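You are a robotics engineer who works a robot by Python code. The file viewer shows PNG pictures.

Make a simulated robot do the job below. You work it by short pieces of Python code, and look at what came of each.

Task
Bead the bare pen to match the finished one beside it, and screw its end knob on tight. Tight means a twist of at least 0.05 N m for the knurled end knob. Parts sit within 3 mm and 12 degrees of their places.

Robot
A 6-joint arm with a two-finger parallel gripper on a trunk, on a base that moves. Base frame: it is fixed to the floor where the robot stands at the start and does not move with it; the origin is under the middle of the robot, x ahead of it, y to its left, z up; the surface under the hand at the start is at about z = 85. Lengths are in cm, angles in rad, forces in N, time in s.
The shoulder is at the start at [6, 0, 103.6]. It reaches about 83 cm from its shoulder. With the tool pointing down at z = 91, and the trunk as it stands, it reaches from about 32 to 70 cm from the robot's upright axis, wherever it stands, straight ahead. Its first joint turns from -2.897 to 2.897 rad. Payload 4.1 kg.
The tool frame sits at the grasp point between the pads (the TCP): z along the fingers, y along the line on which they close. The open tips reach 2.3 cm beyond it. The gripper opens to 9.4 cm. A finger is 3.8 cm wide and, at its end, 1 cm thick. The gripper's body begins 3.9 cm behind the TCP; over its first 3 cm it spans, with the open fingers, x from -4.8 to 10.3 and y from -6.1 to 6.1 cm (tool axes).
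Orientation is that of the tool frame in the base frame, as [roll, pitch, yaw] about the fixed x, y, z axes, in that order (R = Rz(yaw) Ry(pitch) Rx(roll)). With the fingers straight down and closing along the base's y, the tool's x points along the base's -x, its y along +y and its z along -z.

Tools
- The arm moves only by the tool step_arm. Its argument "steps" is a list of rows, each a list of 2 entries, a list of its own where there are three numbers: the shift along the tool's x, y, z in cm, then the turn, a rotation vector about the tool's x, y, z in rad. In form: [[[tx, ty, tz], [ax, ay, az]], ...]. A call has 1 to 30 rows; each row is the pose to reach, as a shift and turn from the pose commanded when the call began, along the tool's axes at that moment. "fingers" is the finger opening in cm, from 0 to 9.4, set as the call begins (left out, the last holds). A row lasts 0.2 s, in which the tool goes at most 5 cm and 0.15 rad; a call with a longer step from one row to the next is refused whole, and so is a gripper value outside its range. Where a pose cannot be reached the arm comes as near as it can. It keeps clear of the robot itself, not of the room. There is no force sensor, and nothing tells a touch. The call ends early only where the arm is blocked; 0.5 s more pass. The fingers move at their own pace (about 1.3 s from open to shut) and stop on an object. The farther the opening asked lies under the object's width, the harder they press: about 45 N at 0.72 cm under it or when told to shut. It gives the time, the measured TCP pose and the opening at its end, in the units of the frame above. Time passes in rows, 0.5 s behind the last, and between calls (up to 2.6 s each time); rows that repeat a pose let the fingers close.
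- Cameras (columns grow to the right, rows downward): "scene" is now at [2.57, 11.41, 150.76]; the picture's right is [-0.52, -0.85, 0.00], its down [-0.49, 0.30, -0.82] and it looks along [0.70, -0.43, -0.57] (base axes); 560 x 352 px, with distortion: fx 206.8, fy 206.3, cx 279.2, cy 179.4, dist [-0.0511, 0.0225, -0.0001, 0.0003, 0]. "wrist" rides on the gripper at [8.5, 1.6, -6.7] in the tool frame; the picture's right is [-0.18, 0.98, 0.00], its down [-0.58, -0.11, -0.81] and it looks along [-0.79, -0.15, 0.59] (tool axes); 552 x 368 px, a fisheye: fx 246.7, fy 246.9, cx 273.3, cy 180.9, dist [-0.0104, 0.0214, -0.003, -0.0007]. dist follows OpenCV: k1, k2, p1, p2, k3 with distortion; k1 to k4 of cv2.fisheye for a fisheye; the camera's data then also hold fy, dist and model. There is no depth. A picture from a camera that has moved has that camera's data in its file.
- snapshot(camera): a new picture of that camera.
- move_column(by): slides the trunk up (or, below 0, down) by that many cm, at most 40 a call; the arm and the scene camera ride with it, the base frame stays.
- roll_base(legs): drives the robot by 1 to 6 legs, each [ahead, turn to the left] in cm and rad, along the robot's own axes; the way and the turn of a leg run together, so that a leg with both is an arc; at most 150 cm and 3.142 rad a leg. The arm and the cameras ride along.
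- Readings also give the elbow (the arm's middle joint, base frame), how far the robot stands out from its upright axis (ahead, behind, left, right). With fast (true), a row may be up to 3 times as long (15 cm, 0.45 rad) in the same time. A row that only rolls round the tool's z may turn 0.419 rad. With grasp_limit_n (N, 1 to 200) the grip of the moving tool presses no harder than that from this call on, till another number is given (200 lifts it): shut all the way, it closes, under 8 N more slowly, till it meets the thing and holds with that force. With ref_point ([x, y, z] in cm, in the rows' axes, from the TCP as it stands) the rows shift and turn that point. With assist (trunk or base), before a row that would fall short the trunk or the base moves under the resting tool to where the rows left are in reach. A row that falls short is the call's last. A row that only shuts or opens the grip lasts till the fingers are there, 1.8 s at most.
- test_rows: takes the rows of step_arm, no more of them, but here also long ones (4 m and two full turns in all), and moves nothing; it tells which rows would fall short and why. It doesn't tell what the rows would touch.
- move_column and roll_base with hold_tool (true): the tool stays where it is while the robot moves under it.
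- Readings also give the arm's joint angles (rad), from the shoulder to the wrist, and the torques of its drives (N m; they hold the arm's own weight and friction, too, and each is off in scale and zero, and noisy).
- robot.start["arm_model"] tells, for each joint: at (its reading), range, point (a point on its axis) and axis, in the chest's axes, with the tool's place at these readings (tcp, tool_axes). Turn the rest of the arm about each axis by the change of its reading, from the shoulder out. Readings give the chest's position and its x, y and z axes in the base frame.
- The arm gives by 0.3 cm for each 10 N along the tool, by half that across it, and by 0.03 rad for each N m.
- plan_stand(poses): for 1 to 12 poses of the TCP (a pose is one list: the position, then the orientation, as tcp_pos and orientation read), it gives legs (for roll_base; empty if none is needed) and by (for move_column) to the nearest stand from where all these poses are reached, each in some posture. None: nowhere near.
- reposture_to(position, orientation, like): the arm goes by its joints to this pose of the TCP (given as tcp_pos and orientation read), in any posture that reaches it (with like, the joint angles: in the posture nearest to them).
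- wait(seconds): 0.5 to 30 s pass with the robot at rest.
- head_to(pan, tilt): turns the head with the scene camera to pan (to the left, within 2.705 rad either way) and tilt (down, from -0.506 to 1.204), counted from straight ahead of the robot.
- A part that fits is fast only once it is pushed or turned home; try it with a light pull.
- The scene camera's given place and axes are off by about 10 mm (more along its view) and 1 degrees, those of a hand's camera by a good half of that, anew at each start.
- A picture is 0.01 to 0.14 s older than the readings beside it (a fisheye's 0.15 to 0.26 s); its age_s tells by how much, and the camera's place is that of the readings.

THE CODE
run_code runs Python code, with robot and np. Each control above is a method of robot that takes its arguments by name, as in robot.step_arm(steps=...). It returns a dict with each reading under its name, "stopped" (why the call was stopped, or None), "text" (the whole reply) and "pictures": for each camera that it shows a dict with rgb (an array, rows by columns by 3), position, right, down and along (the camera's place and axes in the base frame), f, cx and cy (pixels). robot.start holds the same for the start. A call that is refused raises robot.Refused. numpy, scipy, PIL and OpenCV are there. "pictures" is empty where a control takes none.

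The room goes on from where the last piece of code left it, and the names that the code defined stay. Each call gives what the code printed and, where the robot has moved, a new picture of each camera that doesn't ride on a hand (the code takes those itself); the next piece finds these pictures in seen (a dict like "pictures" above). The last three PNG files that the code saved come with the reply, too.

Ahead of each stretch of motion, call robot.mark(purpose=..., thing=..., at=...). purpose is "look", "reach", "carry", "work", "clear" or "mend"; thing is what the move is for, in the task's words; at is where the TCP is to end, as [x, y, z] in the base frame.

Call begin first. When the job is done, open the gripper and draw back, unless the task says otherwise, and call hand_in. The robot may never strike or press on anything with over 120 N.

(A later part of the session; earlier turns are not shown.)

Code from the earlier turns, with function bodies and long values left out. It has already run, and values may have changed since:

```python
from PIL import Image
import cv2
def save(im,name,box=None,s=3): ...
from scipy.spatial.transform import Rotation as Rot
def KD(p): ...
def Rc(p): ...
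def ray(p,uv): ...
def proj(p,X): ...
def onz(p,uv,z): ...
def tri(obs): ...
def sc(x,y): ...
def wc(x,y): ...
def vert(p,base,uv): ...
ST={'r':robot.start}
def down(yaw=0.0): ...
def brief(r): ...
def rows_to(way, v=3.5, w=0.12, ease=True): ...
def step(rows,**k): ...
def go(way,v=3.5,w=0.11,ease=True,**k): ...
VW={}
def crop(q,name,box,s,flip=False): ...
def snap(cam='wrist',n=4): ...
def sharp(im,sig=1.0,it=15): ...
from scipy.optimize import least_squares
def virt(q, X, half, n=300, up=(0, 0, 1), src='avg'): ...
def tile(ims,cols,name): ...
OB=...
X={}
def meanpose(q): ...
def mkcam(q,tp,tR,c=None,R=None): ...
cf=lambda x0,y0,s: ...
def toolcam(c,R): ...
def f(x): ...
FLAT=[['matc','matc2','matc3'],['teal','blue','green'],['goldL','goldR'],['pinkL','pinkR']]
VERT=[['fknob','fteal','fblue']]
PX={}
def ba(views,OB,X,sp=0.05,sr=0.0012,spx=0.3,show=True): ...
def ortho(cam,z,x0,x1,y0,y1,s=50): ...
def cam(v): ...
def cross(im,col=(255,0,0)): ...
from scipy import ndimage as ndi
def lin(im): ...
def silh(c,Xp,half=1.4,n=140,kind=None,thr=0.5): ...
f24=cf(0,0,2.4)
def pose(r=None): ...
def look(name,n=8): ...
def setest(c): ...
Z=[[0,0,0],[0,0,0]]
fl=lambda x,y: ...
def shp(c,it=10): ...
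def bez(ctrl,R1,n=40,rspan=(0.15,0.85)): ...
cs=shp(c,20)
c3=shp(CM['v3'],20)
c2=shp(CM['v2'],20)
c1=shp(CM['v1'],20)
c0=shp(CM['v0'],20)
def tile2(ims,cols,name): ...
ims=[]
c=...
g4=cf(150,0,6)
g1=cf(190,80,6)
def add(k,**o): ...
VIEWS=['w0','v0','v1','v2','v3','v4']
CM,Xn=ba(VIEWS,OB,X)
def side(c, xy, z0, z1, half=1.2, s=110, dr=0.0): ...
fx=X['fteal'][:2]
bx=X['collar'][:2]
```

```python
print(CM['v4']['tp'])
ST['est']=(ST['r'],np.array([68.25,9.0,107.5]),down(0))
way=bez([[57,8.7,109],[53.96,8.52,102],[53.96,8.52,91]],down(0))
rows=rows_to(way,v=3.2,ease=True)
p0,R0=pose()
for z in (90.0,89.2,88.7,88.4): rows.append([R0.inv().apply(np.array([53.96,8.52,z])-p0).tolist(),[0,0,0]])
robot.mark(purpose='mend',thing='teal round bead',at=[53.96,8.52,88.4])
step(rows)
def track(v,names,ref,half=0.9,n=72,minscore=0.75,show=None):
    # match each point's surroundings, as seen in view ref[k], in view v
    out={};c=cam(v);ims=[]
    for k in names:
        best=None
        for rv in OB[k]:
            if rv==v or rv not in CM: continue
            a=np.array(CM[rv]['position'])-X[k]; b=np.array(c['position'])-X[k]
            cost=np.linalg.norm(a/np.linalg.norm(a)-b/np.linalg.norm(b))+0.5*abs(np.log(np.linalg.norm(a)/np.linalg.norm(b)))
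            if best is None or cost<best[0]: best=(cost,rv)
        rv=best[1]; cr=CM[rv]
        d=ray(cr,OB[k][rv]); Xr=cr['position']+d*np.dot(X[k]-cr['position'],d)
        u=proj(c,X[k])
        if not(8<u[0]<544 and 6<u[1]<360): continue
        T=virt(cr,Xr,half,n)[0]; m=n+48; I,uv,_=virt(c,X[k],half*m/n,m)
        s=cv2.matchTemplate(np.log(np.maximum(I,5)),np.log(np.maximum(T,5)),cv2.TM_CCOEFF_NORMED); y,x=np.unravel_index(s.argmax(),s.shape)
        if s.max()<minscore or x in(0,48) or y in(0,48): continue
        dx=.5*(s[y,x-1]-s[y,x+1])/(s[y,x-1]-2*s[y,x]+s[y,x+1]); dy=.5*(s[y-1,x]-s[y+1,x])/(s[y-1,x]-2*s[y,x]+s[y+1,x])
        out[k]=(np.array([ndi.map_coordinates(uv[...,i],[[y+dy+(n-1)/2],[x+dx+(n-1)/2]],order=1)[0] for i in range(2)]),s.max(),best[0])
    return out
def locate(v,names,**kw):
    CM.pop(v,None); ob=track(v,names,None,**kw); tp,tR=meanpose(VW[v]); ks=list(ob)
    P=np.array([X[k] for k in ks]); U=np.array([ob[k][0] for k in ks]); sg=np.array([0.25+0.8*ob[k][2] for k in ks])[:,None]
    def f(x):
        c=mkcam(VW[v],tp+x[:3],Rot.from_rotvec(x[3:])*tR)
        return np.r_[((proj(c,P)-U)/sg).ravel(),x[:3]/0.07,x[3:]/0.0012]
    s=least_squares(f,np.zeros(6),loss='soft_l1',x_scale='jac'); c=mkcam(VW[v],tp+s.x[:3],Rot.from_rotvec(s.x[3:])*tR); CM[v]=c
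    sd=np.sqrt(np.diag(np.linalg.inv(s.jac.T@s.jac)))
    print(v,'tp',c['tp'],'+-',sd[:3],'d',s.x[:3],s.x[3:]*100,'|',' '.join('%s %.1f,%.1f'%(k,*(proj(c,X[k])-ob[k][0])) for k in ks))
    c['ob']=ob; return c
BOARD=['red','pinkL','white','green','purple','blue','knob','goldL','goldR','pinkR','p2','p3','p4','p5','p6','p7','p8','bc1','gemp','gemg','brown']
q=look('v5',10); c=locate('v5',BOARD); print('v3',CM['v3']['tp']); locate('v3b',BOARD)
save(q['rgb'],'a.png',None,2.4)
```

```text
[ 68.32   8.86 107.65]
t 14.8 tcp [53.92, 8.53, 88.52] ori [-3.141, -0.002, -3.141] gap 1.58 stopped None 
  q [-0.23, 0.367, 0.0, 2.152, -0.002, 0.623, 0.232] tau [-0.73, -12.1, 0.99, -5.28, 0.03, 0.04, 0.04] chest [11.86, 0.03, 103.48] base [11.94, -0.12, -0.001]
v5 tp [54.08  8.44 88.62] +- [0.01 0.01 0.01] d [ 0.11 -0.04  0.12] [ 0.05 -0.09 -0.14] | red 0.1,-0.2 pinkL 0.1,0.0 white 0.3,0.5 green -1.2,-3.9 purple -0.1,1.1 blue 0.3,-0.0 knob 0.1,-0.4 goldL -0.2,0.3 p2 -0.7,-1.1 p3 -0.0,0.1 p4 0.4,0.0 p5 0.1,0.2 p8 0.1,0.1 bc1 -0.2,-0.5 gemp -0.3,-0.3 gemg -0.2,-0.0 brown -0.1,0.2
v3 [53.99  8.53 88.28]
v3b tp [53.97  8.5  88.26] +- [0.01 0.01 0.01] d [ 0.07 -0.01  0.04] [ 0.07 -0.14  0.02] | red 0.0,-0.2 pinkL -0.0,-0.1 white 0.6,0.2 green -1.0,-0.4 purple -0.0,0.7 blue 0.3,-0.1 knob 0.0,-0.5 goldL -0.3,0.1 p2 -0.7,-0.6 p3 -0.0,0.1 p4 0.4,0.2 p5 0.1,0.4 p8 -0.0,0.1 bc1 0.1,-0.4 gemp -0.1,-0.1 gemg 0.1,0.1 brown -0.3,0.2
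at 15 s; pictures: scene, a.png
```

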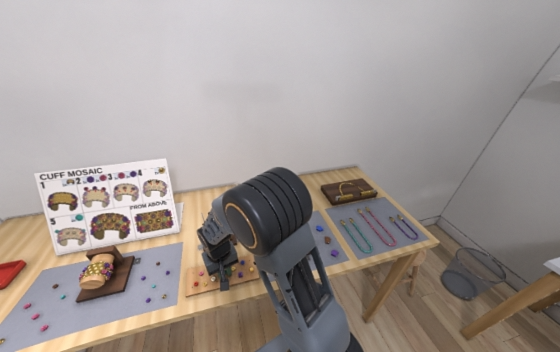

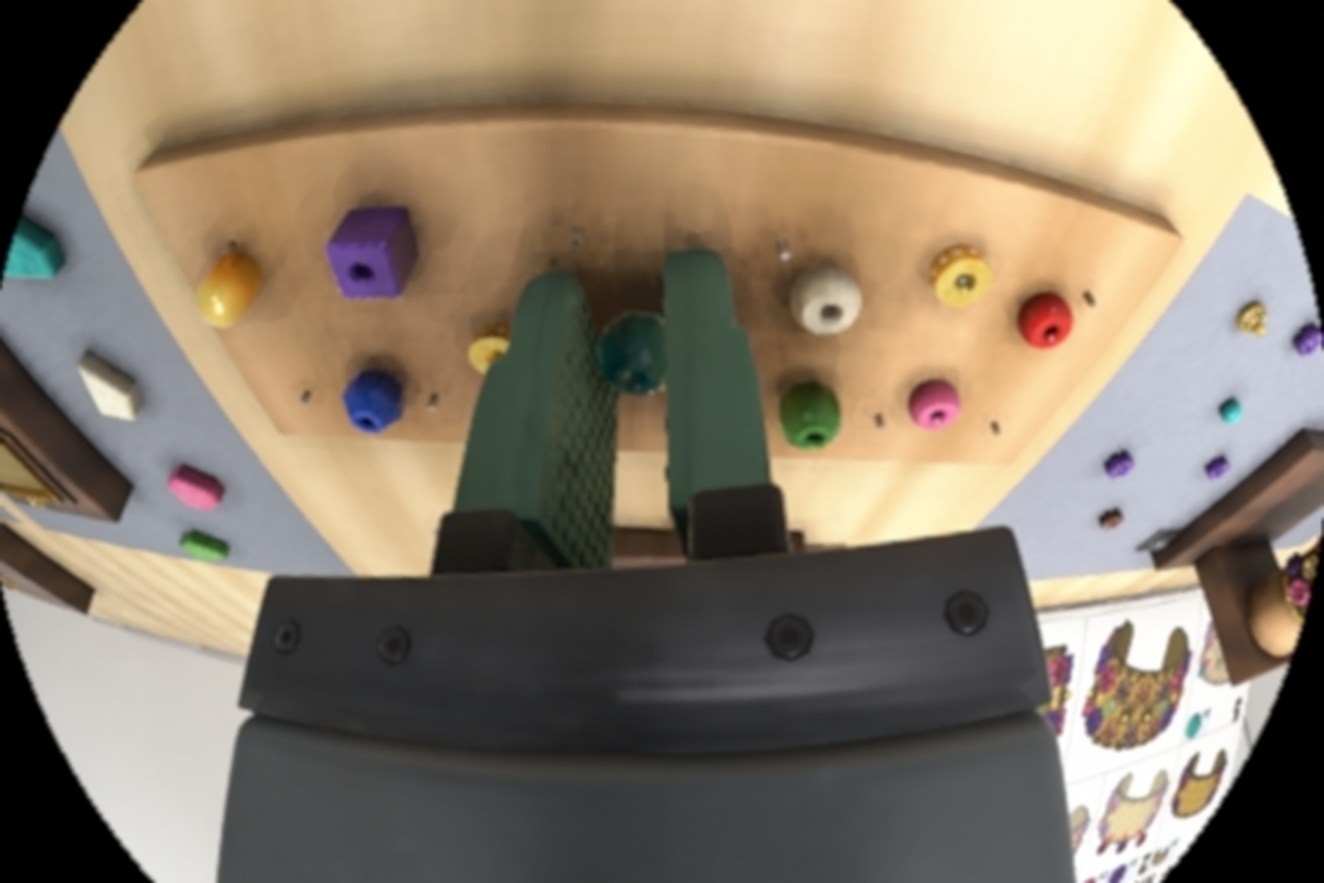

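```python
robot.mark(purpose='mend',thing='teal round bead',at=[54.04,8.46,88.28])
step([[[0.02,0,0.2],[0,0,0]],[[0.04,0.02,0.34],[0,0,0]]])
q=look('v5b',6); c=locate('v5b',BOARD)
RAD={'red':.68,'pinkL':.7,'pinkR':.7,'white':.73,'green':.78,'teal':.8,'blue':.8,'purple':.88,'knob':.62,'goldL':.68,'goldR':.68}
pinxy={k:X[k][:2] for k in ['p%d'%i for i in range(1,9)]}
dd=(X['p4']-X['p8'])[:2]/5
pinxy['p9']=X['p4'][:2]-2*dd; pinxy['p10']=X['p1'][:2]-dd; pinxy['p11']=X['p1'][:2]-2*dd; pinxy['p12']=X['p3'][:2]-dd
def clearance(k,left,yaw,ox,g,pins=True):
    # TCP sits ox behind the bead along the hand's forward axis
    fw=np.array([np.cos(yaw),np.sin(yaw)]); sd=np.array([-fw[1],fw[0]]); t=X[k][:2]-ox*fw; out=[]
    obs=[(n,X[n][:2],RAD[n]) for n in left if n!=k]+([(n,p_,.1) for n,p_ in pinxy.items() if np.linalg.norm(p_-X[k][:2])>.5] if pins else [])
    for n,p_,r_ in obs:
        a=abs((p_-t)@fw); b=abs((p_-t)@sd); lo=RAD[k]-.08
        out.append((np.hypot(max(a-1.9,0),max(b-(g/2+1.0),lo-b,0))-r_,n))
    return min(out)
def options(k,left,g,pins=True):
    for yaw in range(-60,61,10):
        print(k,yaw,' '.join('%5.2f %-6s'%clearance(k,left,np.radians(yaw),ox,g,pins) for ox in(-.6,-.3,0,.3,.6)))
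left=list(RAD)
options('goldR',left,2.0)
```

```text
t 15.4 tcp [53.92, 8.38, 88.11] ori [-3.14, 0.0, -3.141] gap 1.58 stopped None 
  q [-0.23, 0.372, 0.0, 2.152, -0.002, 0.618, 0.232] tau [-0.67, -10.62, 1.02, -4.47, 0.14, -0.07, -0.02] chest [11.83, 0.02, 103.49] base [11.94, -0.12, -0.001]
v5b tp [54.07  8.45 88.37] +- [0.01 0.01 0.01] d [0.   0.13 0.17] [ 0.23  0.01 -0.07] | red 0.1,-0.2 pinkL 0.0,-0.2 white 0.5,0.3 green -0.7,0.5 purple -0.1,1.1 blue 0.4,0.0 knob 0.0,-0.4 goldL -0.4,0.3 p2 -0.5,-1.0 p3 0.1,0.3 p4 0.3,0.1 p5 0.1,0.1 p8 0.1,0.1 bc1 0.0,-0.3 gemp -0.1,-0.2 gemg -0.3,-0.1 brown -0.2,0.0
goldR -60 -0.70 pinkR  -0.70 pinkR  -0.68 pinkR  -0.38 pinkR  -0.35 teal  
goldR -50 -0.70 pinkR  -0.69 pinkR  -0.39 pinkR  -0.34 teal   -0.64 teal  
goldR -40 -0.70 pinkR  -0.46 pinkR  -0.29 teal   -0.45 teal   -0.46 teal  
goldR -30 -0.61 pinkR  -0.31 pinkR  -0.10 teal   -0.10 teal   -0.11 purple
goldR -20 -0.25 pinkR  -0.10 p6     -0.10 p6     -0.13 purple -0.39 purple
goldR -10 -0.35 pinkR  -0.15 pinkR   0.03 p6      0.09 p7     -0.14 purple
goldR 0 -0.64 pinkR  -0.34 pinkR  -0.04 pinkR   0.26 pinkR   0.12 purple
goldR 10 -0.70 pinkR  -0.50 pinkR  -0.20 pinkR   0.10 pinkR   0.27 purple
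goldR 20 -0.70 pinkR  -0.70 pinkR  -0.44 pinkR  -0.14 pinkR   0.16 pinkR 
goldR 30 -0.70 pinkR  -0.70 pinkR  -0.70 pinkR  -0.45 pinkR  -0.15 pinkR 
goldR 40 -0.49 pinkR  -0.49 pinkR  -0.49 pinkR  -0.49 pinkR  -0.42 pinkR 
goldR 50 -0.51 teal   -0.48 teal   -0.28 teal   -0.26 pinkR  -0.27 blue  
goldR 60 -0.60 teal   -0.30 teal   -0.11 pinkR  -0.16 purple -0.43 blue
at 15 s; pictures: scene
```

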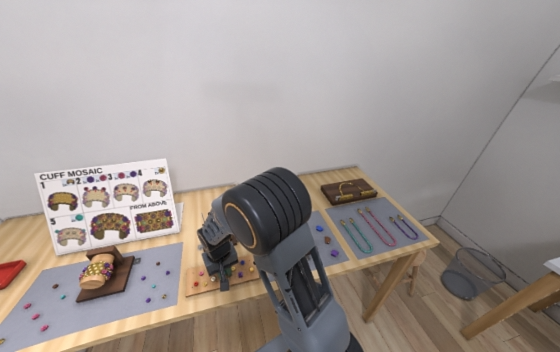

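```python
robot.mark(purpose='clear',thing='teal round bead',at=[54.07,8.45,88.37])
step([Z],fingers=2.1)
setest(CM['v5b'])
tg=X['goldR'][:2]-[.4,0]
way=bez([[54.07,8.45,91.5],[54.0,8.4,92.0],[tg[0],tg[1],92.5],[tg[0],tg[1],90.6]],down(0))
print(np.array([w[0] for w in way])[::4])
robot.mark(purpose='reach',thing='gold spacer',at=[tg[0],tg[1],88.2])
go(way,v=1.5)
q=look('v6',12); c=locate('v6',[k for k in BOARD if k not in('green','goldR','pinkR')])
save(q['rgb'],'a.png',None,2.4)
tile([cross(virt(shp(c),X[k],1.2,400)[0]) for k in ['goldR','teal','purple','goldL','blue','white']],3,'b.png')
```

```text
t 16.2 tcp [53.92, 8.33, 88.11] ori [3.141, 0.0, 3.14] gap 2.06 stopped None 
  q [-0.229, 0.372, 0.0, 2.154, -0.002, 0.618, 0.23] tau [-1.16, -10.69, 1.04, -4.64, 0.24, 0.05, -0.01] chest [11.84, 0.01, 103.48] base [11.94, -0.12, -0.001]
est [54.07  8.45 88.37] [314.06   0.09 314.11]
[[54.07  8.45 88.68]
 [54.07  8.42 89.71]
 [54.05  8.32 90.5 ]
 [54.03  8.1  91.08]
 [54.    7.76 91.48]
 [53.97  7.31 91.73]
 [53.93  6.77 91.83]
 [53.9   6.21 91.77]
 [53.87  5.7  91.54]
 [53.86  5.34 91.09]]
t 17.9 tcp [53.79, 5.27, 90.4] ori [3.141, 0.0, -3.141] gap 2.07 stopped None 
  q [-0.147, 0.3, 0.0, 2.176, 0.0, 0.665, 0.147] tau [-0.97, -11.45, 0.95, -5.79, -0.04, 0.15, 0.08] chest [11.85, 0.03, 103.48] base [11.94, -0.12, -0.001]
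v6 tp [53.87  5.31 90.46] +- [0.02 0.02 0.02] d [0.05 0.03 0.07] [ 0.09 -0.03 -0.01] | red -0.3,-0.1 pinkL -0.3,-0.4 white -1.2,-1.2 purple 0.3,0.2 knob -0.1,0.5 goldL -1.1,-0.9 p2 6.1,-4.4 p3 0.3,2.2 p4 0.5,0.3 p8 0.2,0.1 bc1 0.2,1.0 gemp -0.0,0.1 gemg -0.1,-0.1 brown 0.1,0.3
at 18 s; pictures: scene, a.png, b.png
```

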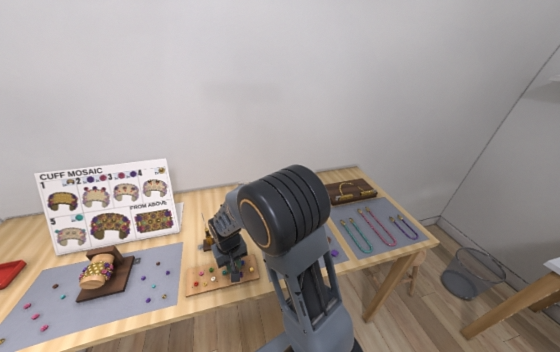

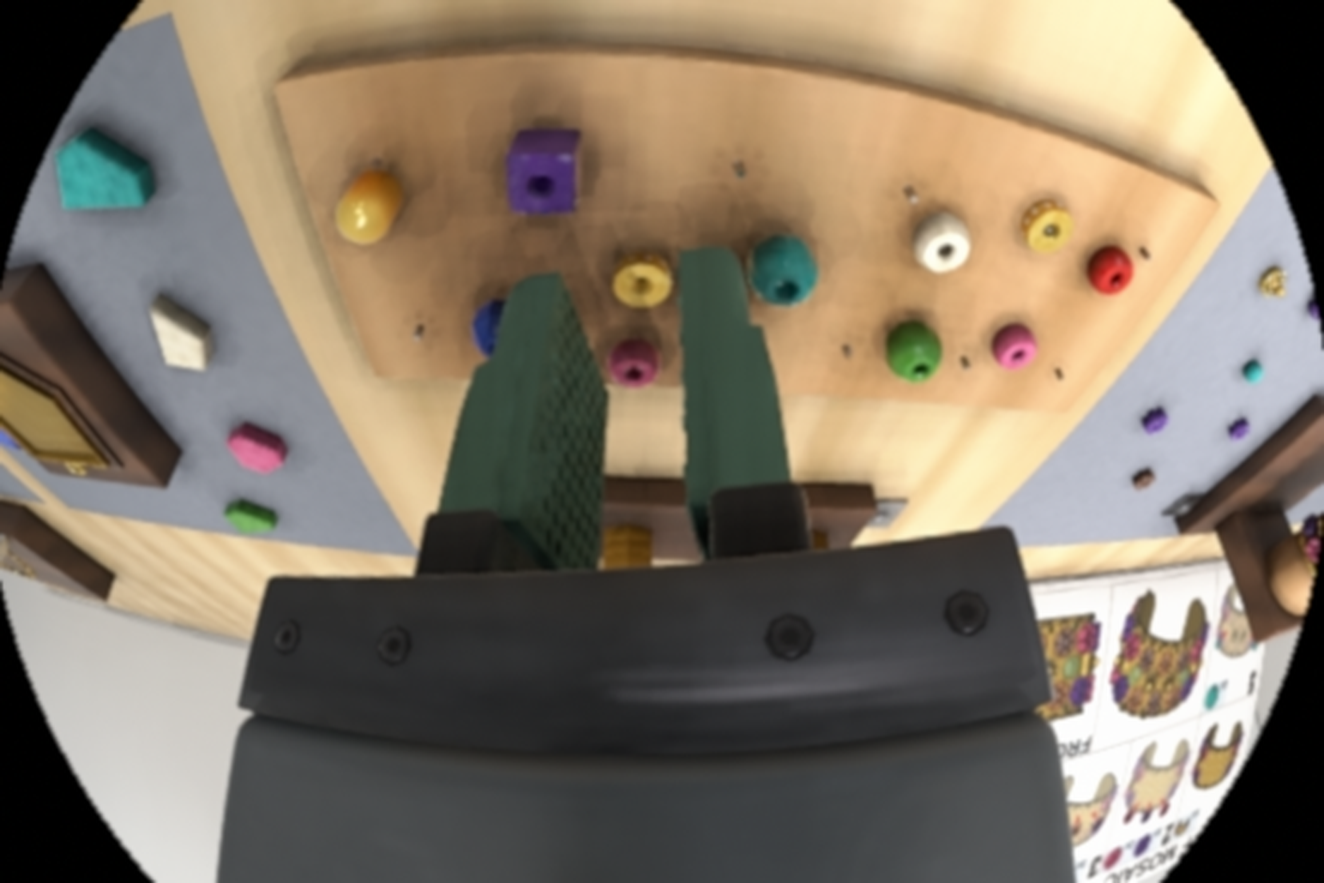

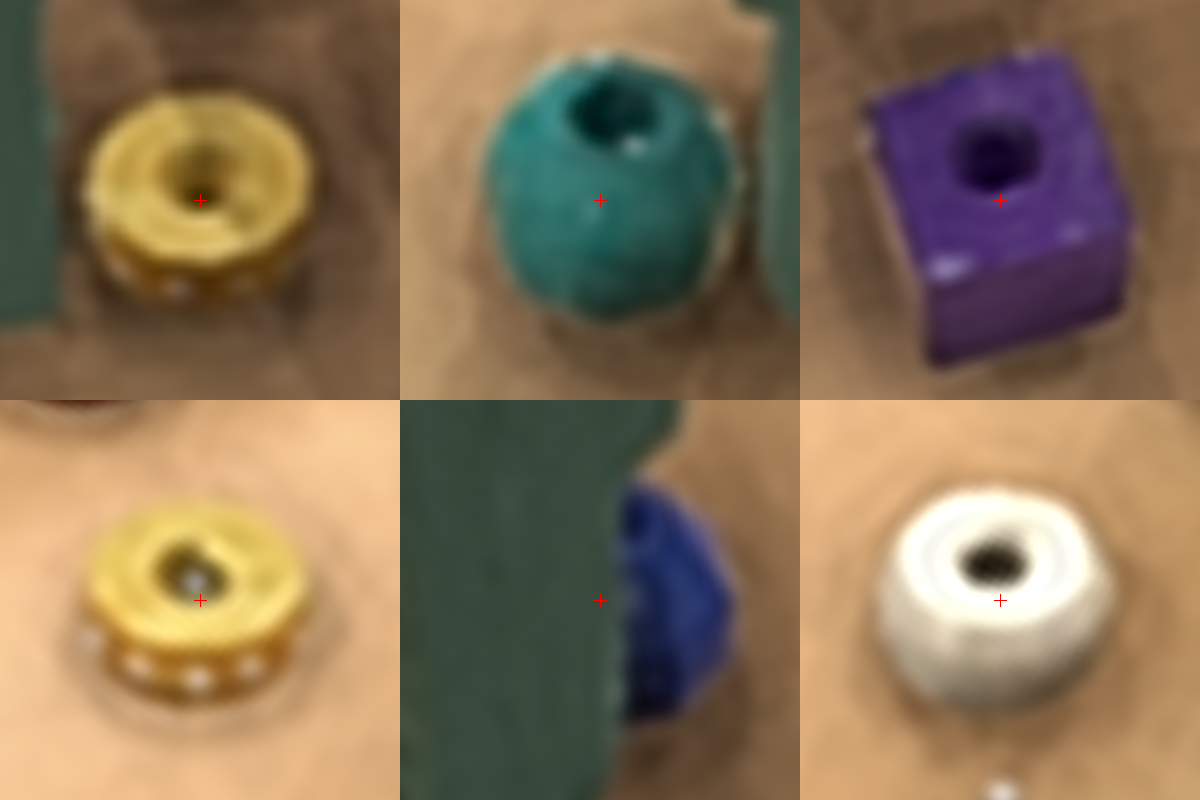

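```python
setest(CM['v6'])
X['teal'][:2]=[54.08,8.44]
go([([tg[0],5.25,88.15],down(0))],v=1.0)
NB=['red','pinkL','purple','knob','goldL','p3','p4','p5','p8','bc1','gemp','gemg','brown','white']
q=look('v7',12); c=locate('v7',NB)
save(q['rgb'],'a.png',None,2.4)
def intool(c,P): return c['tR'].inv().apply(np.array(P)-c['tp'])
print(intool(c,X['goldR']))
def held(v,Pt,half=1.5,n=500,gain=1.5,it=10):
    c=mkcam(VW[v],np.zeros(3),down(0)); im,uv,P=virt(shp(c,it),down(0).apply(Pt),half,n); return cross(im*gain)
tile([held('v7',intool(c,X['goldR']))],1,'b.png')
```

```text
est [53.87  5.31 90.46] [314.01   0.04 314.12]
t 18.9 tcp [53.81, 5.1, 88.18] ori [3.141, 0.0, -3.141] gap 2.07 stopped None 
  q [-0.143, 0.354, 0.0, 2.183, 0.0, 0.606, 0.145] tau [-0.04, -9.4, 0.95, -4.28, 0.01, -0.12, -0.02] chest [11.82, 0.03, 103.49] base [11.94, -0.12, -0.001]
v7 tp [53.85  5.1  88.61] +- [0.02 0.02 0.02] d [ 0.01 -0.04  0.4 ] [ 0.04  0.01 -0.1 ] | red -0.1,-0.2 pinkL 0.0,-0.1 knob -0.3,-0.1 goldL -1.0,0.1 p3 -0.1,1.6 p4 0.3,-0.8 p8 0.9,0.0 bc1 2.4,2.3 gemp -0.1,0.0 gemg -0.3,0.0 brown -0.0,0.0 white -0.2,-0.1
[-0.4   0.14  2.58]
at 19 s; pictures: scene, a.png, b.png
```

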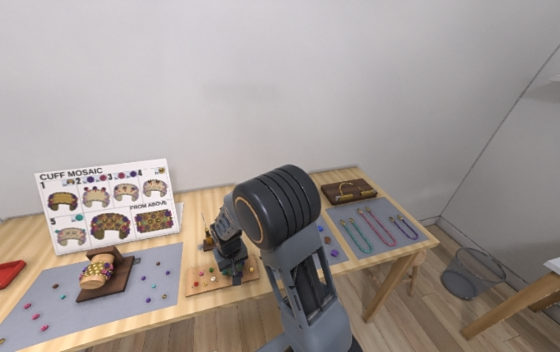

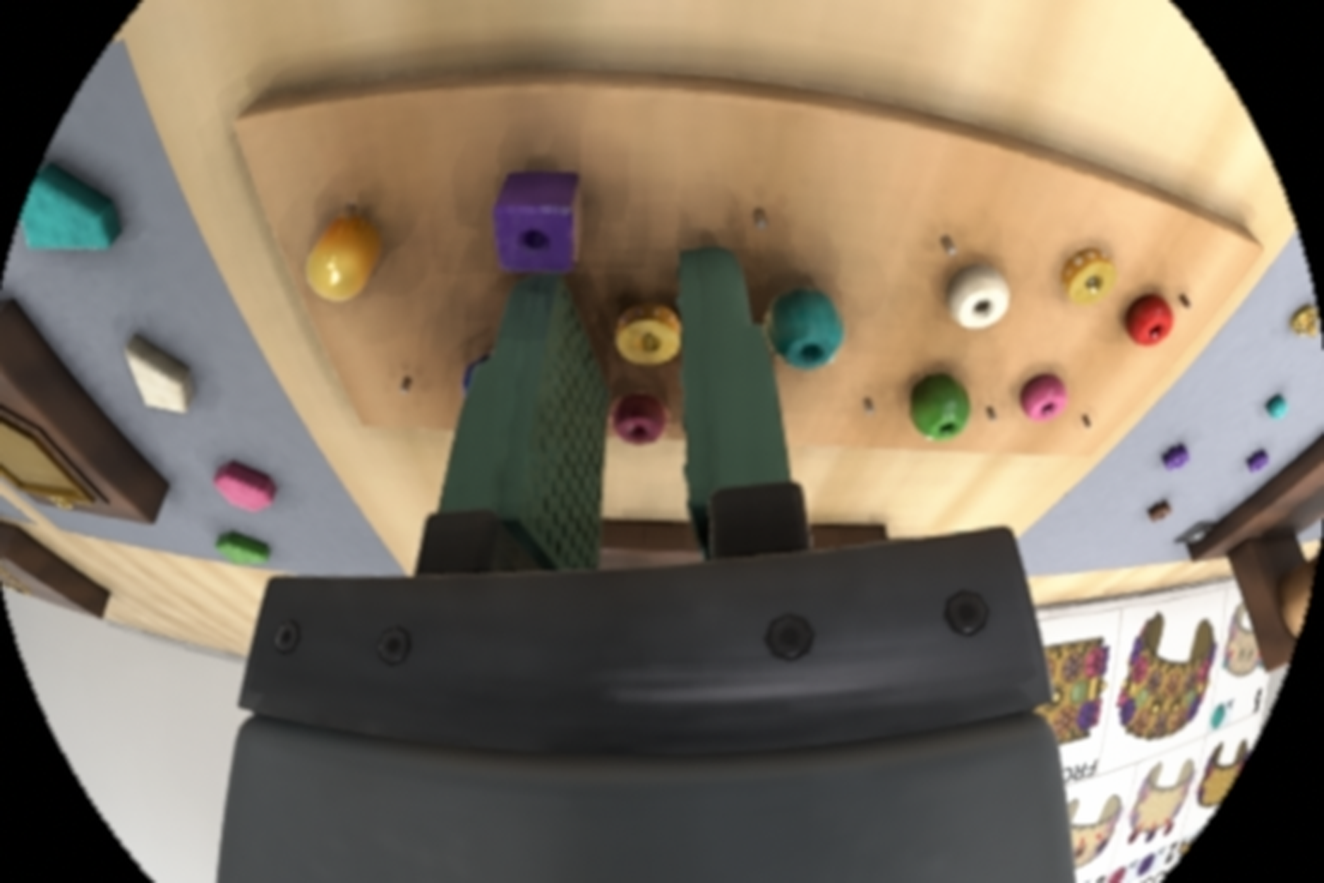

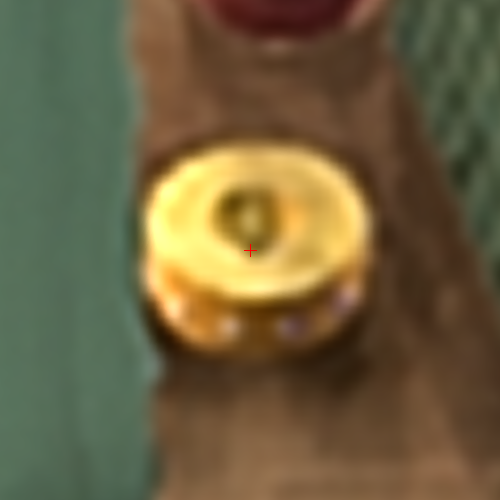

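```python
def locate(v,names,sr=0.0012,sp=0.07,**kw):
    CM.pop(v,None); ob=track(v,names,None,**kw); tp,tR=meanpose(VW[v]); ks=list(ob)
    P=np.array([X[k] for k in ks]); U=np.array([ob[k][0] for k in ks]); sg=np.array([0.25+0.8*ob[k][2] for k in ks])[:,None]
    def f(x):
        c=mkcam(VW[v],tp+x[:3],Rot.from_rotvec(x[3:])*tR)
        return np.r_[((proj(c,P)-U)/sg).ravel(),x[:3]/sp,x[3:]/sr]
    s=least_squares(f,np.zeros(6),loss='soft_l1',x_scale='jac'); c=mkcam(VW[v],tp+s.x[:3],Rot.from_rotvec(s.x[3:])*tR); CM[v]=c
    sd=np.sqrt(np.diag(np.linalg.inv(s.jac.T@s.jac)))
    print(v,'tp',c['tp'],'+-',sd[:3],'d',s.x[:3],s.x[3:]*100,'|',' '.join('%s %.1f,%.1f'%(k,*(proj(c,X[k])-ob[k][0])) for k in ks))
    c['ob']=ob; return c
for v in ['v3b','v5','v5b','v6','v7']: c=locate(v,NB+['p1','p2'],sr=0.01,sp=0.3)
im=ortho(shp(c),86.05,48,60,-2,12,s=80)
for sgn in (1,-1):
    P=np.array([c['tp']+c['tR'].apply([a,sgn*b,2.3]) for a,b in[(1.9,1.03),(-1.9,1.03),(-1.9,2.03),(1.9,2.03)]])
    cv2.polylines(im,[np.c_[(12-P[:,1])*80,(60-P[:,0])*80].astype(np.int32)],True,(255,0,0),1)
for n,p_ in pinxy.items(): cv2.circle(im,(int((12-p_[1])*80),int((60-p_[0])*80)),8,(0,0,255),1)
for n in RAD: cv2.circle(im,(int((12-X[n][1])*80),int((60-X[n][0])*80)),int(RAD[n]*80),(255,255,255),1)
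Image.fromarray(im).save('a.png')
```

```text
v3b tp [53.97  8.49 88.27] +- [0.01 0.01 0.01] d [ 0.07 -0.02  0.05] [ 0.15 -0.28  0.14] | red 0.1,-0.2 pinkL 0.1,-0.2 purple 0.3,0.6 knob 0.1,-0.6 goldL -0.1,0.1 p3 -0.0,0.1 p4 0.4,0.0 p5 0.2,0.3 p8 0.0,0.0 bc1 0.0,-0.4 gemp -0.2,-0.2 gemg -0.1,-0.0 brown -0.5,0.0 white 0.8,0.2 p1 -5.7,1.5 p2 -0.4,-0.7
v5 tp [54.07  8.43 88.62] +- [0.01 0.01 0.01] d [ 0.09 -0.05  0.12] [ 0.08 -0.29 -0.14] | red 0.1,-0.1 pinkL 0.1,0.0 purple 0.1,1.4 knob 0.2,-0.1 goldL -0.2,0.5 p3 0.0,0.2 p4 0.4,-0.0 p5 0.2,0.1 p8 0.2,0.2 bc1 -0.2,-0.4 gemp -0.2,-0.3 gemg -0.1,-0.0 brown -0.2,-0.1 white 0.5,0.7 p1 -6.7,-3.8 p2 -0.5,-0.9
v5b tp [54.06  8.44 88.37] +- [0.01 0.01 0.01] d [-0.01  0.13  0.17] [ 0.3  -0.07 -0.05] | red 0.1,-0.2 pinkL 0.1,-0.2 purple 0.1,1.3 knob 0.1,-0.2 goldL -0.4,0.4 p3 0.1,0.4 p4 0.3,0.1 p5 0.1,0.1 p8 0.2,0.3 bc1 -0.0,-0.2 gemp -0.0,-0.1 gemg -0.3,-0.0 brown -0.3,-0.1 white 0.6,0.5 p1 -6.2,-0.8 p2 -0.3,-0.9
v6 tp [53.87  5.31 90.46] +- [0.02 0.02 0.02] d [0.05 0.03 0.07] [ 0.16 -0.13  0.  ] | red -0.2,-0.2 pinkL -0.3,-0.5 purple 0.4,0.2 knob -0.1,0.6 goldL -1.1,-1.0 p3 0.3,2.2 p4 0.4,0.2 p8 0.2,0.1 bc1 0.2,0.9 gemp -0.1,0.1 gemg -0.1,-0.1 brown 0.0,0.1 white -1.2,-1.2 p2 6.2,-4.5
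v7 tp [53.85  5.1  88.62] +- [0.02 0.02 0.02] d [ 0.01 -0.04  0.4 ] [ 0.04  0.09 -0.14] | red -0.1,-0.3 pinkL 0.0,-0.2 knob -0.3,-0.1 goldL -1.0,0.0 p3 -0.1,1.5 p4 0.3,-0.9 p8 1.0,0.0 bc1 2.3,2.2 gemp 0.0,0.1 gemg -0.2,0.1 brown 0.0,0.0 white -0.3,-0.2
at 19 s; pictures: a.png
```

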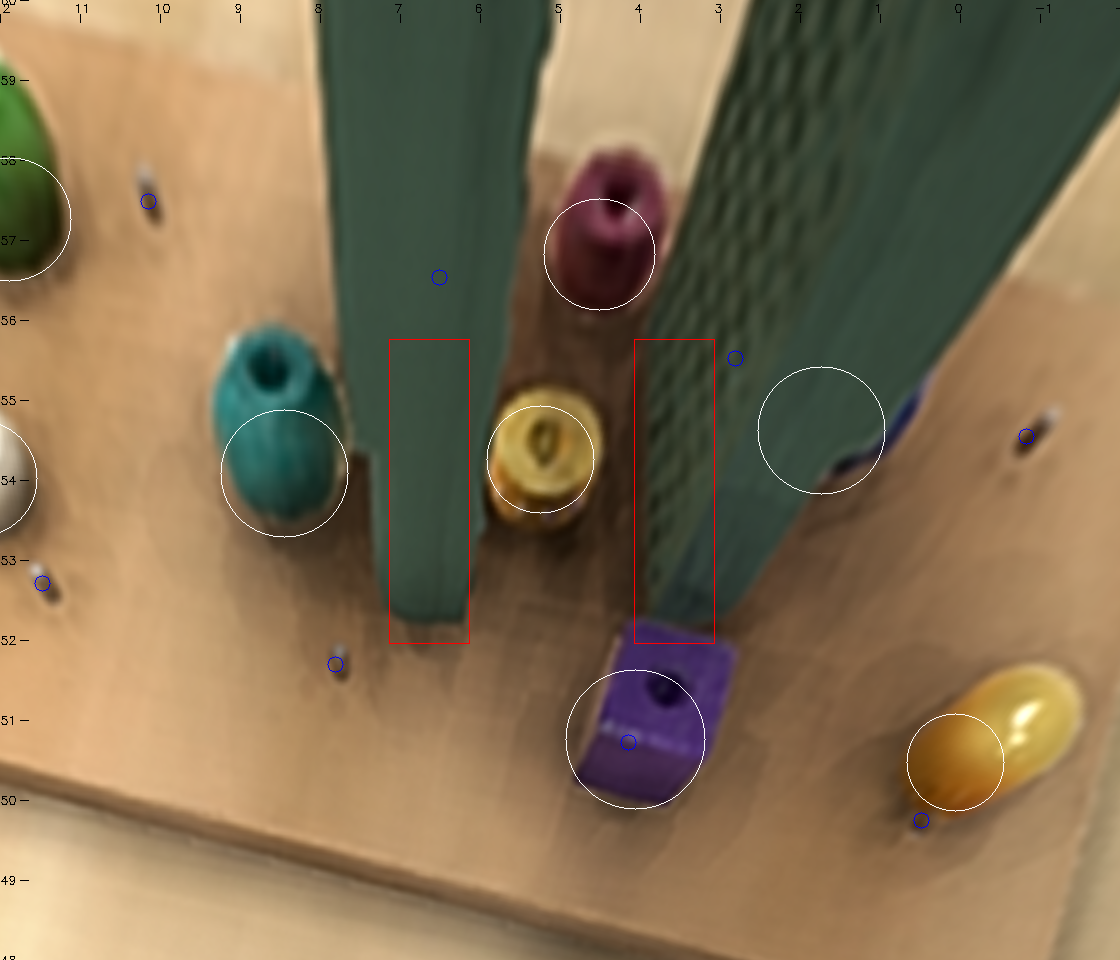

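```python
ST['est']=(ST['r'],np.array([53.85,5.22,88.15]),down(0))
yaw=0.12; fw=np.array([np.cos(yaw),np.sin(yaw)]); sd=np.array([-fw[1],fw[0]])
tg=X['goldR'][:2]-.45*fw+.08*sd; print(tg)
robot.mark(purpose='mend',thing='gold spacer',at=[tg[0],tg[1],88.2])
go([([53.85,5.22,88.9],down(0)),([tg[0],tg[1],88.95],down(yaw))],v=0.6,w=0.08)
q=look('v8',8); c=locate('v8',NB,sr=0.003)
print(intool(c,X['goldR']),intool(c,X['p7']),intool(c,X['pinkR']))
save(q['rgb'],'a.png',None,2.4)
```

```text
[53.79  5.27]
t 20.0 tcp [53.68, 5.16, 88.86] ori [3.141, -0.001, -3.025] gap 2.07 stopped None 
  q [-0.143, 0.335, 0.0, 2.189, -0.002, 0.618, 0.03] tau [-0.49, -11.2, 0.98, -4.96, 0.0, 0.0, 0.04] chest [11.85, 0.03, 103.48] base [11.94, -0.12, -0.001]
v8 tp [53.77  5.02 88.83] +- [0.03 0.03 0.03] d [ 0.05 -0.08 -0.02] [ 0.14 -0.03 -3.79] | red -0.1,0.4 pinkL -0.1,0.2 knob -0.6,-0.8 goldL -0.7,0.5 p4 0.2,-0.5 p8 0.7,0.1 white 0.0,-0.1
[-0.49  0.18  2.8 ] [-1.57 -2.35  2.76] [-2.99 -0.76  2.6 ]
at 20 s; pictures: scene, a.png
```

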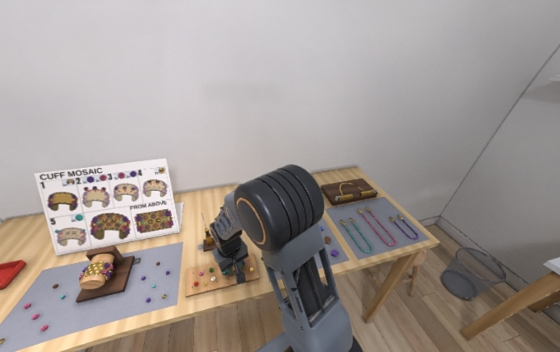

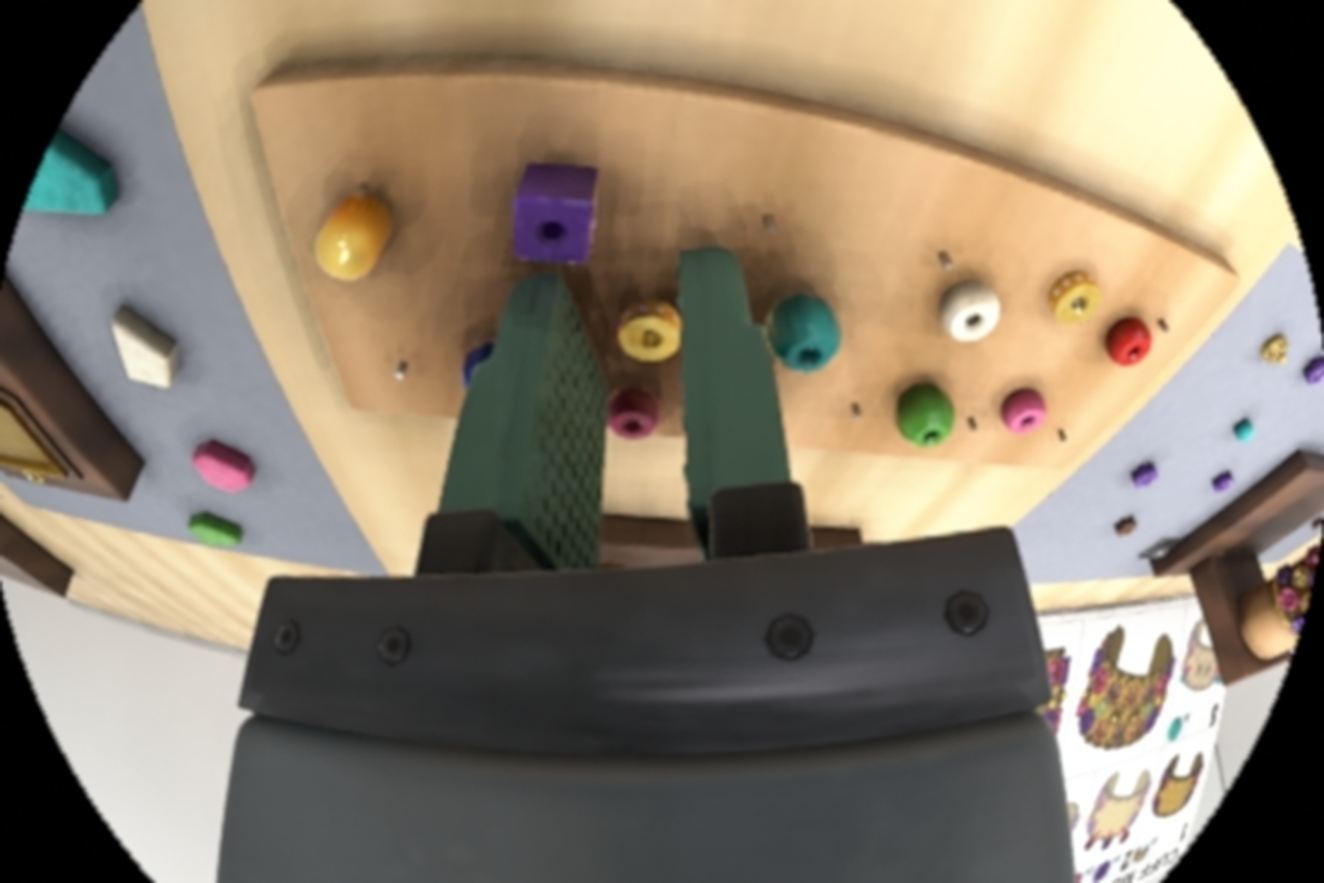

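```python
r=robot.snapshot(camera='wrist'); print(r['text'],r['taken'],r['pictures']['wrist']['age_s'],VW['v8']['age_s'],VW['v7']['age_s'],VW['v3']['age_s'])
q=look('v8b',8); c=locate('v8b',NB,sr=0.01)
c=locate('v8',NB,sr=0.01)
print(VW['v8']['position'],VW['v8b']['position'],VW['v8']['right'],VW['v8b']['right'])
print(np.abs(VW['v8']['avg']/VW['v8']['avg'].mean()-VW['v8b']['avg']/VW['v8b']['avg'].mean()).mean())
save(q['rgb'],'a.png',None,2.4)
```

```text
taken  0.219 0.219 0.203 0.204
v8b tp [53.76  5.03 88.83] +- [0.04 0.04 0.03] d [ 0.04 -0.07 -0.02] [ 0.06 -0.09 -3.99] | red -0.0,0.3 pinkL -0.0,0.1 knob -0.6,-0.5 goldL -0.7,0.4 p4 0.3,-0.6 p8 0.8,0.2 white -0.1,-0.1
v8 tp [53.76  5.03 88.83] +- [0.04 0.04 0.03] d [ 0.04 -0.07 -0.02] [ 0.06 -0.09 -3.99] | red -0.0,0.3 pinkL -0.0,0.1 knob -0.6,-0.5 goldL -0.7,0.4 p4 0.3,-0.6 p8 0.8,0.2 white -0.1,-0.1
[45.13  5.64 95.54] [45.13  5.64 95.54] [ 0.07  1.   -0.  ] [ 0.07  1.   -0.  ]
0.0041526607
at 20 s; pictures: a.png
```

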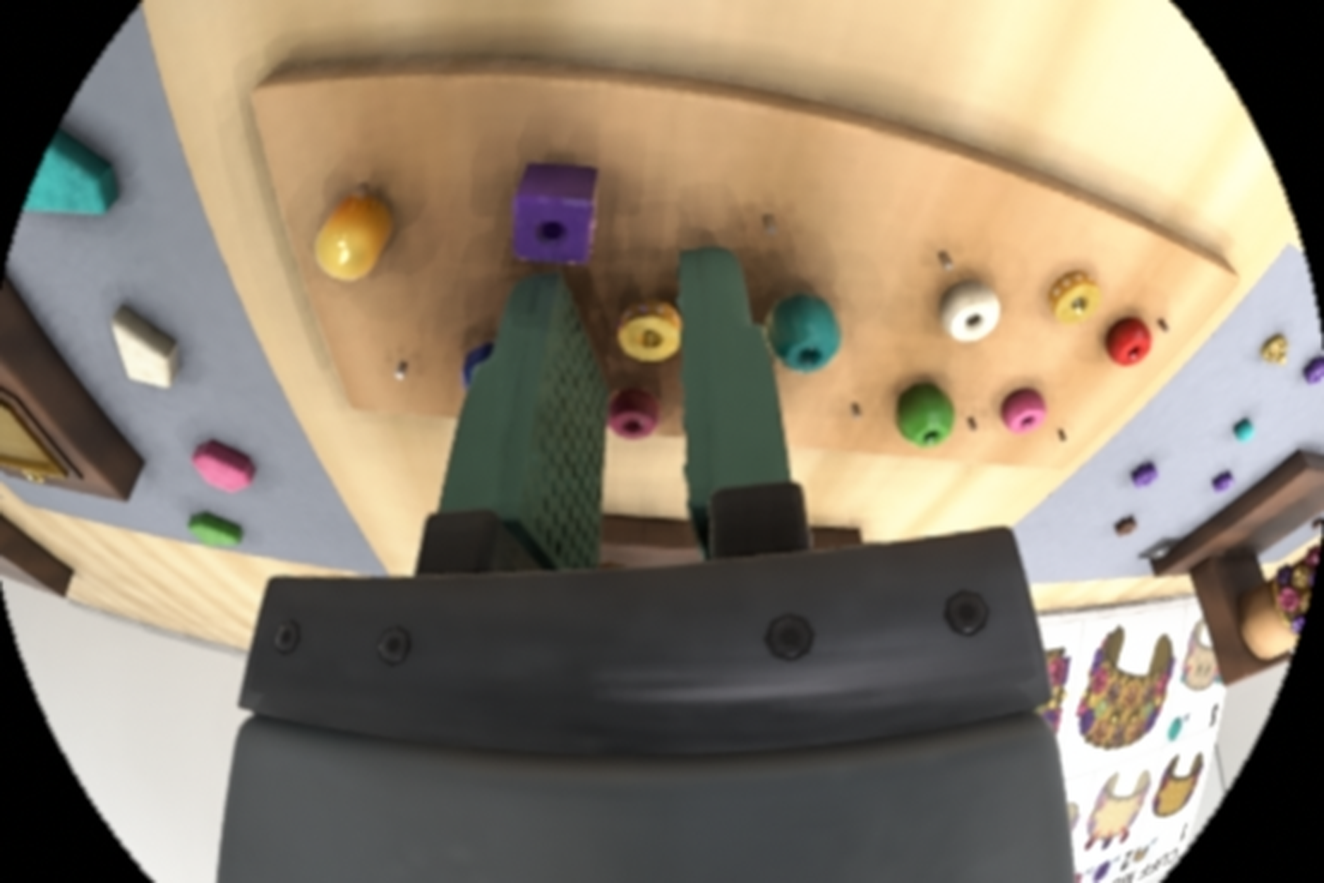

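```python
r=robot.wait(seconds=0.5); ST['r']=r; brief(r)
q=look('v8c',8); c=locate('v8c',NB,sr=0.01)
print(intool(c,X['goldR']),intool(c,X['p7']),intool(c,X['pinkR']))
save(q['rgb'],'a.png',None,2.4)
```

```text
t 20.5 tcp [53.67, 5.14, 88.84] ori [3.141, -0.001, -3.025] gap 2.07 stopped None 
  q [-0.143, 0.335, 0.0, 2.189, -0.002, 0.618, 0.03] tau [-0.63, -11.45, 0.97, -5.19, 0.04, 0.07, 0.05] chest [11.85, 0.03, 103.48] base [11.94, -0.12, -0.001]
v8c tp [53.66  5.09 88.81] +- [0.02 0.02 0.02] d [-0.06 -0.   -0.02] [0.04 0.02 0.02] | red -0.1,-0.2 pinkL 0.1,-0.1 knob -0.2,0.1 goldL -0.7,-0.3 p3 -0.3,1.5 p4 0.5,-0.8 p8 1.5,-0.1 bc1 1.5,2.2 gemp -0.2,0.0 gemg -0.1,0.1 brown 0.0,0.1 white -0.4,-0.5
[-0.61  0.08  2.78] [-1.58 -2.48  2.75] [-3.07 -0.95  2.58]
at 20 s; pictures: scene, a.png
```

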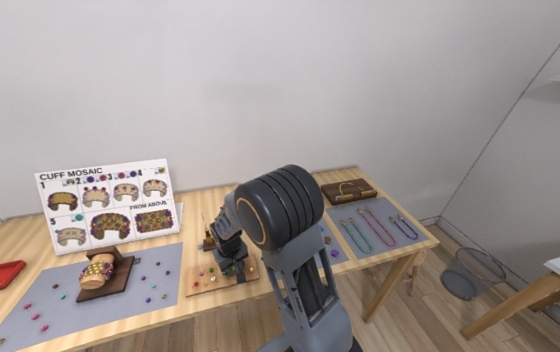

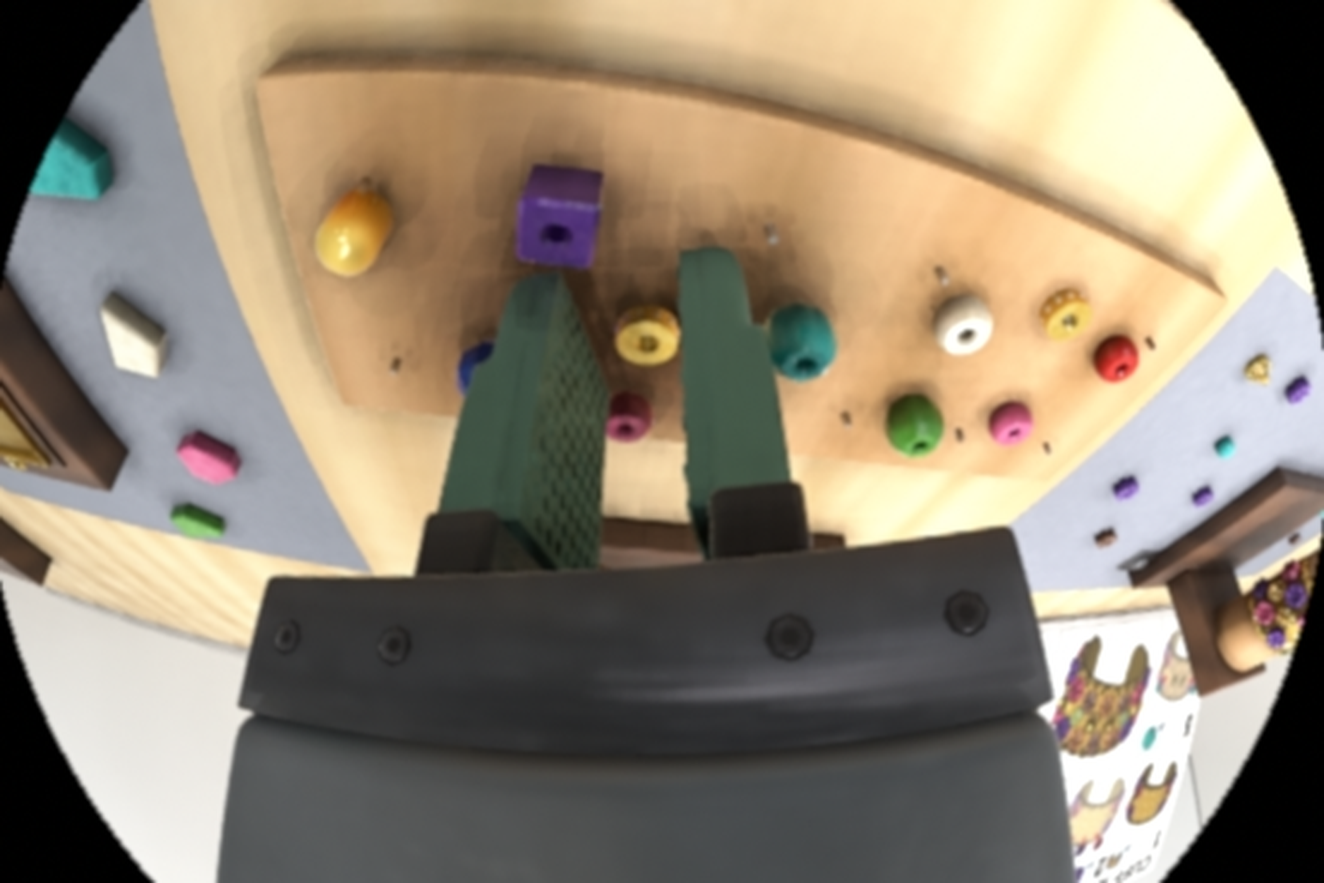

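```python
def go(way,v=3.5,w=0.11,ease=True,settle=1,**k):
    rows=rows_to(way,v,w,ease); return step(rows+[rows[-1]]*settle,**k)
def rows_to(way,v=3.5,w=0.12,ease=True):
    p0,R0=pose()
    P=[p0]+[np.array(a,float) for a,b in way]; Rs=[R0]+[b for a,b in way]
    c=[max(np.linalg.norm(P[i+1]-P[i])/v,(Rs[i].inv()*Rs[i+1]).magnitude()/w,1e-6) for i in range(len(way))]
    T=np.r_[0,np.cumsum(c)]; n=max(int(np.ceil(T[-1]*(1.45 if ease else 1))),2 if ease else 1)
    rows=[]
    for k in range(1,n+1):
        u=k/n
        if ease: u=0.75*(1-np.cos(np.pi*u))/2+0.25*np.sin(np.pi*u/2)
        t=u*T[-1]; i=min(np.searchsorted(T,t,side='right')-1,len(way)-1); f=(t-T[i])/c[i]
        pp=P[i]+(P[i+1]-P[i])*f; RR=Rs[i]*Rot.from_rotvec((Rs[i].inv()*Rs[i+1]).as_rotvec()*f)
        rows.append([R0.inv().apply(pp-p0).tolist(),(R0.inv()*RR).as_rotvec().tolist()])
    return rows
setest(CM['v8c'])
tg=X['goldR'][:2]-.5*fw
robot.mark(purpose='reach',thing='gold spacer',at=[tg[0],tg[1],88.2])
go([([tg[0],tg[1],88.17],down(yaw))],v=0.5)
q=look('v9',8); c=locate('v9',NB,sr=0.003)
print(intool(c,X['goldR']),intool(c,X['p7']),intool(c,X['pinkR']))
save(q['rgb'],'a.png',None,2.4)
```

```text
est [53.66  5.09 88.81] [ 314.02    0.02 -302.5 ]
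t 21.1 tcp [53.75, 5.22, 88.31] ori [-3.141, 0.0, -3.017] gap 2.05 stopped None 
  q [-0.147, 0.353, 0.0, 2.185, 0.0, 0.604, 0.023] tau [-2.02, -11.14, 0.98, -4.73, 0.23, -0.22, 0.07] chest [11.81, 0.01, 103.49] base [11.94, -0.12, -0.001]
v9 tp [53.71  5.17 88.35] +- [0.02 0.03 0.02] d [ 0.01 -0.05  0.13] [0.04 0.1  0.02] | red 0.1,-0.2 pinkL 0.2,-0.2 knob -0.5,-0.1 goldL -0.6,-0.1 p3 -0.2,1.3 p8 1.3,0.2 bc1 1.9,2.3 gemp -0.1,-0.0 gemg -0.0,0.1 brown 0.0,-0.1 white -0.3,-0.6
[-0.55  0.    2.32] [-1.5  -2.57  2.28] [-3.   -1.05  2.11]
at 21 s; pictures: scene, a.png
```

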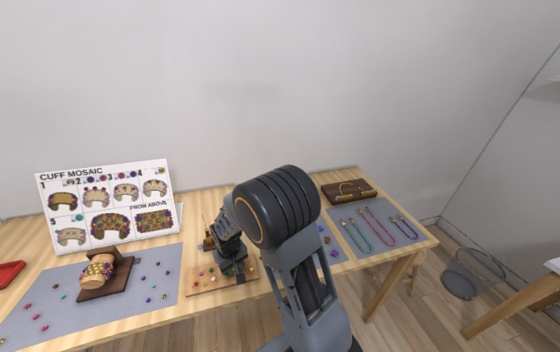

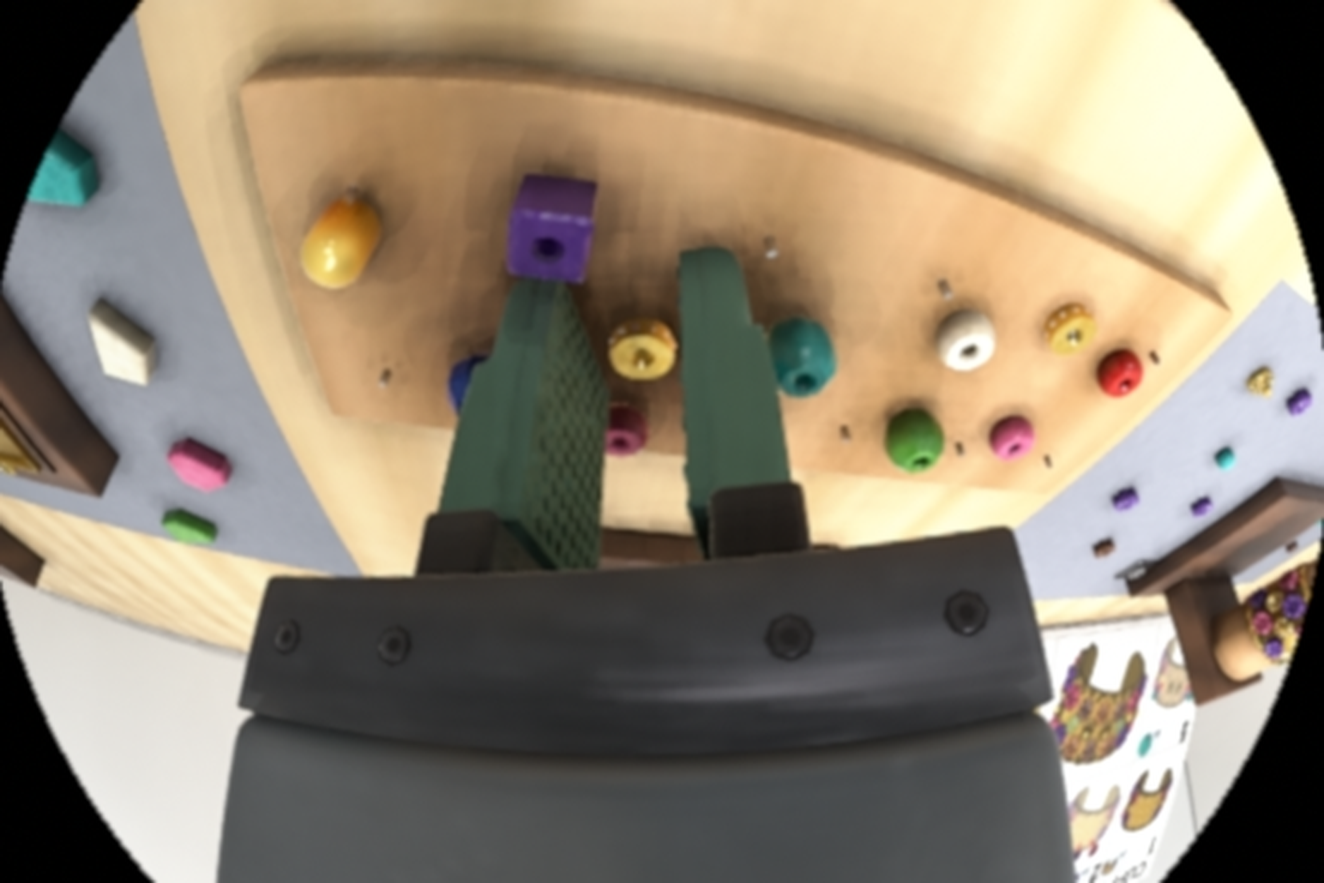

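```python
d=[[0,0,0.07],[0,0,0]]
step([d]*5,fingers=0,grasp_limit_n=12)
q=look('v10',12); c=locate('v10',NB,sr=0.003)
Pt=intool(c,X['goldR']); print(Pt)
tile([held('v9',Pt),held('v10',Pt)],2,'b.png')
```

```text
t 23.1 tcp [53.87, 5.26, 88.31] ori [-3.139, 0.0, -3.017] gap 1.19 stopped None 
  q [-0.148, 0.354, 0.0, 2.182, -0.002, 0.606, 0.026] tau [-0.7, -10.05, 0.99, -4.26, 0.02, -0.09, 0.04] chest [11.82, 0.02, 103.48] base [11.94, -0.12, -0.001]
v10 tp [53.8   5.25 88.28] +- [0.02 0.02 0.02] d [-0.08 -0.04  0.05] [ 0.21  0.05 -0.1 ] | red 0.1,-0.4 pinkL 0.1,-0.2 knob -0.3,0.0 goldL -0.6,-0.2 p3 -0.1,1.2 p8 1.5,0.2 bc1 1.9,2.2 gemp -0.0,0.0 gemg -0.4,-0.1 brown 0.2,-0.0 white -0.4,-0.6
[-0.44 -0.06  2.25]
at 23 s; pictures: scene, b.png
```

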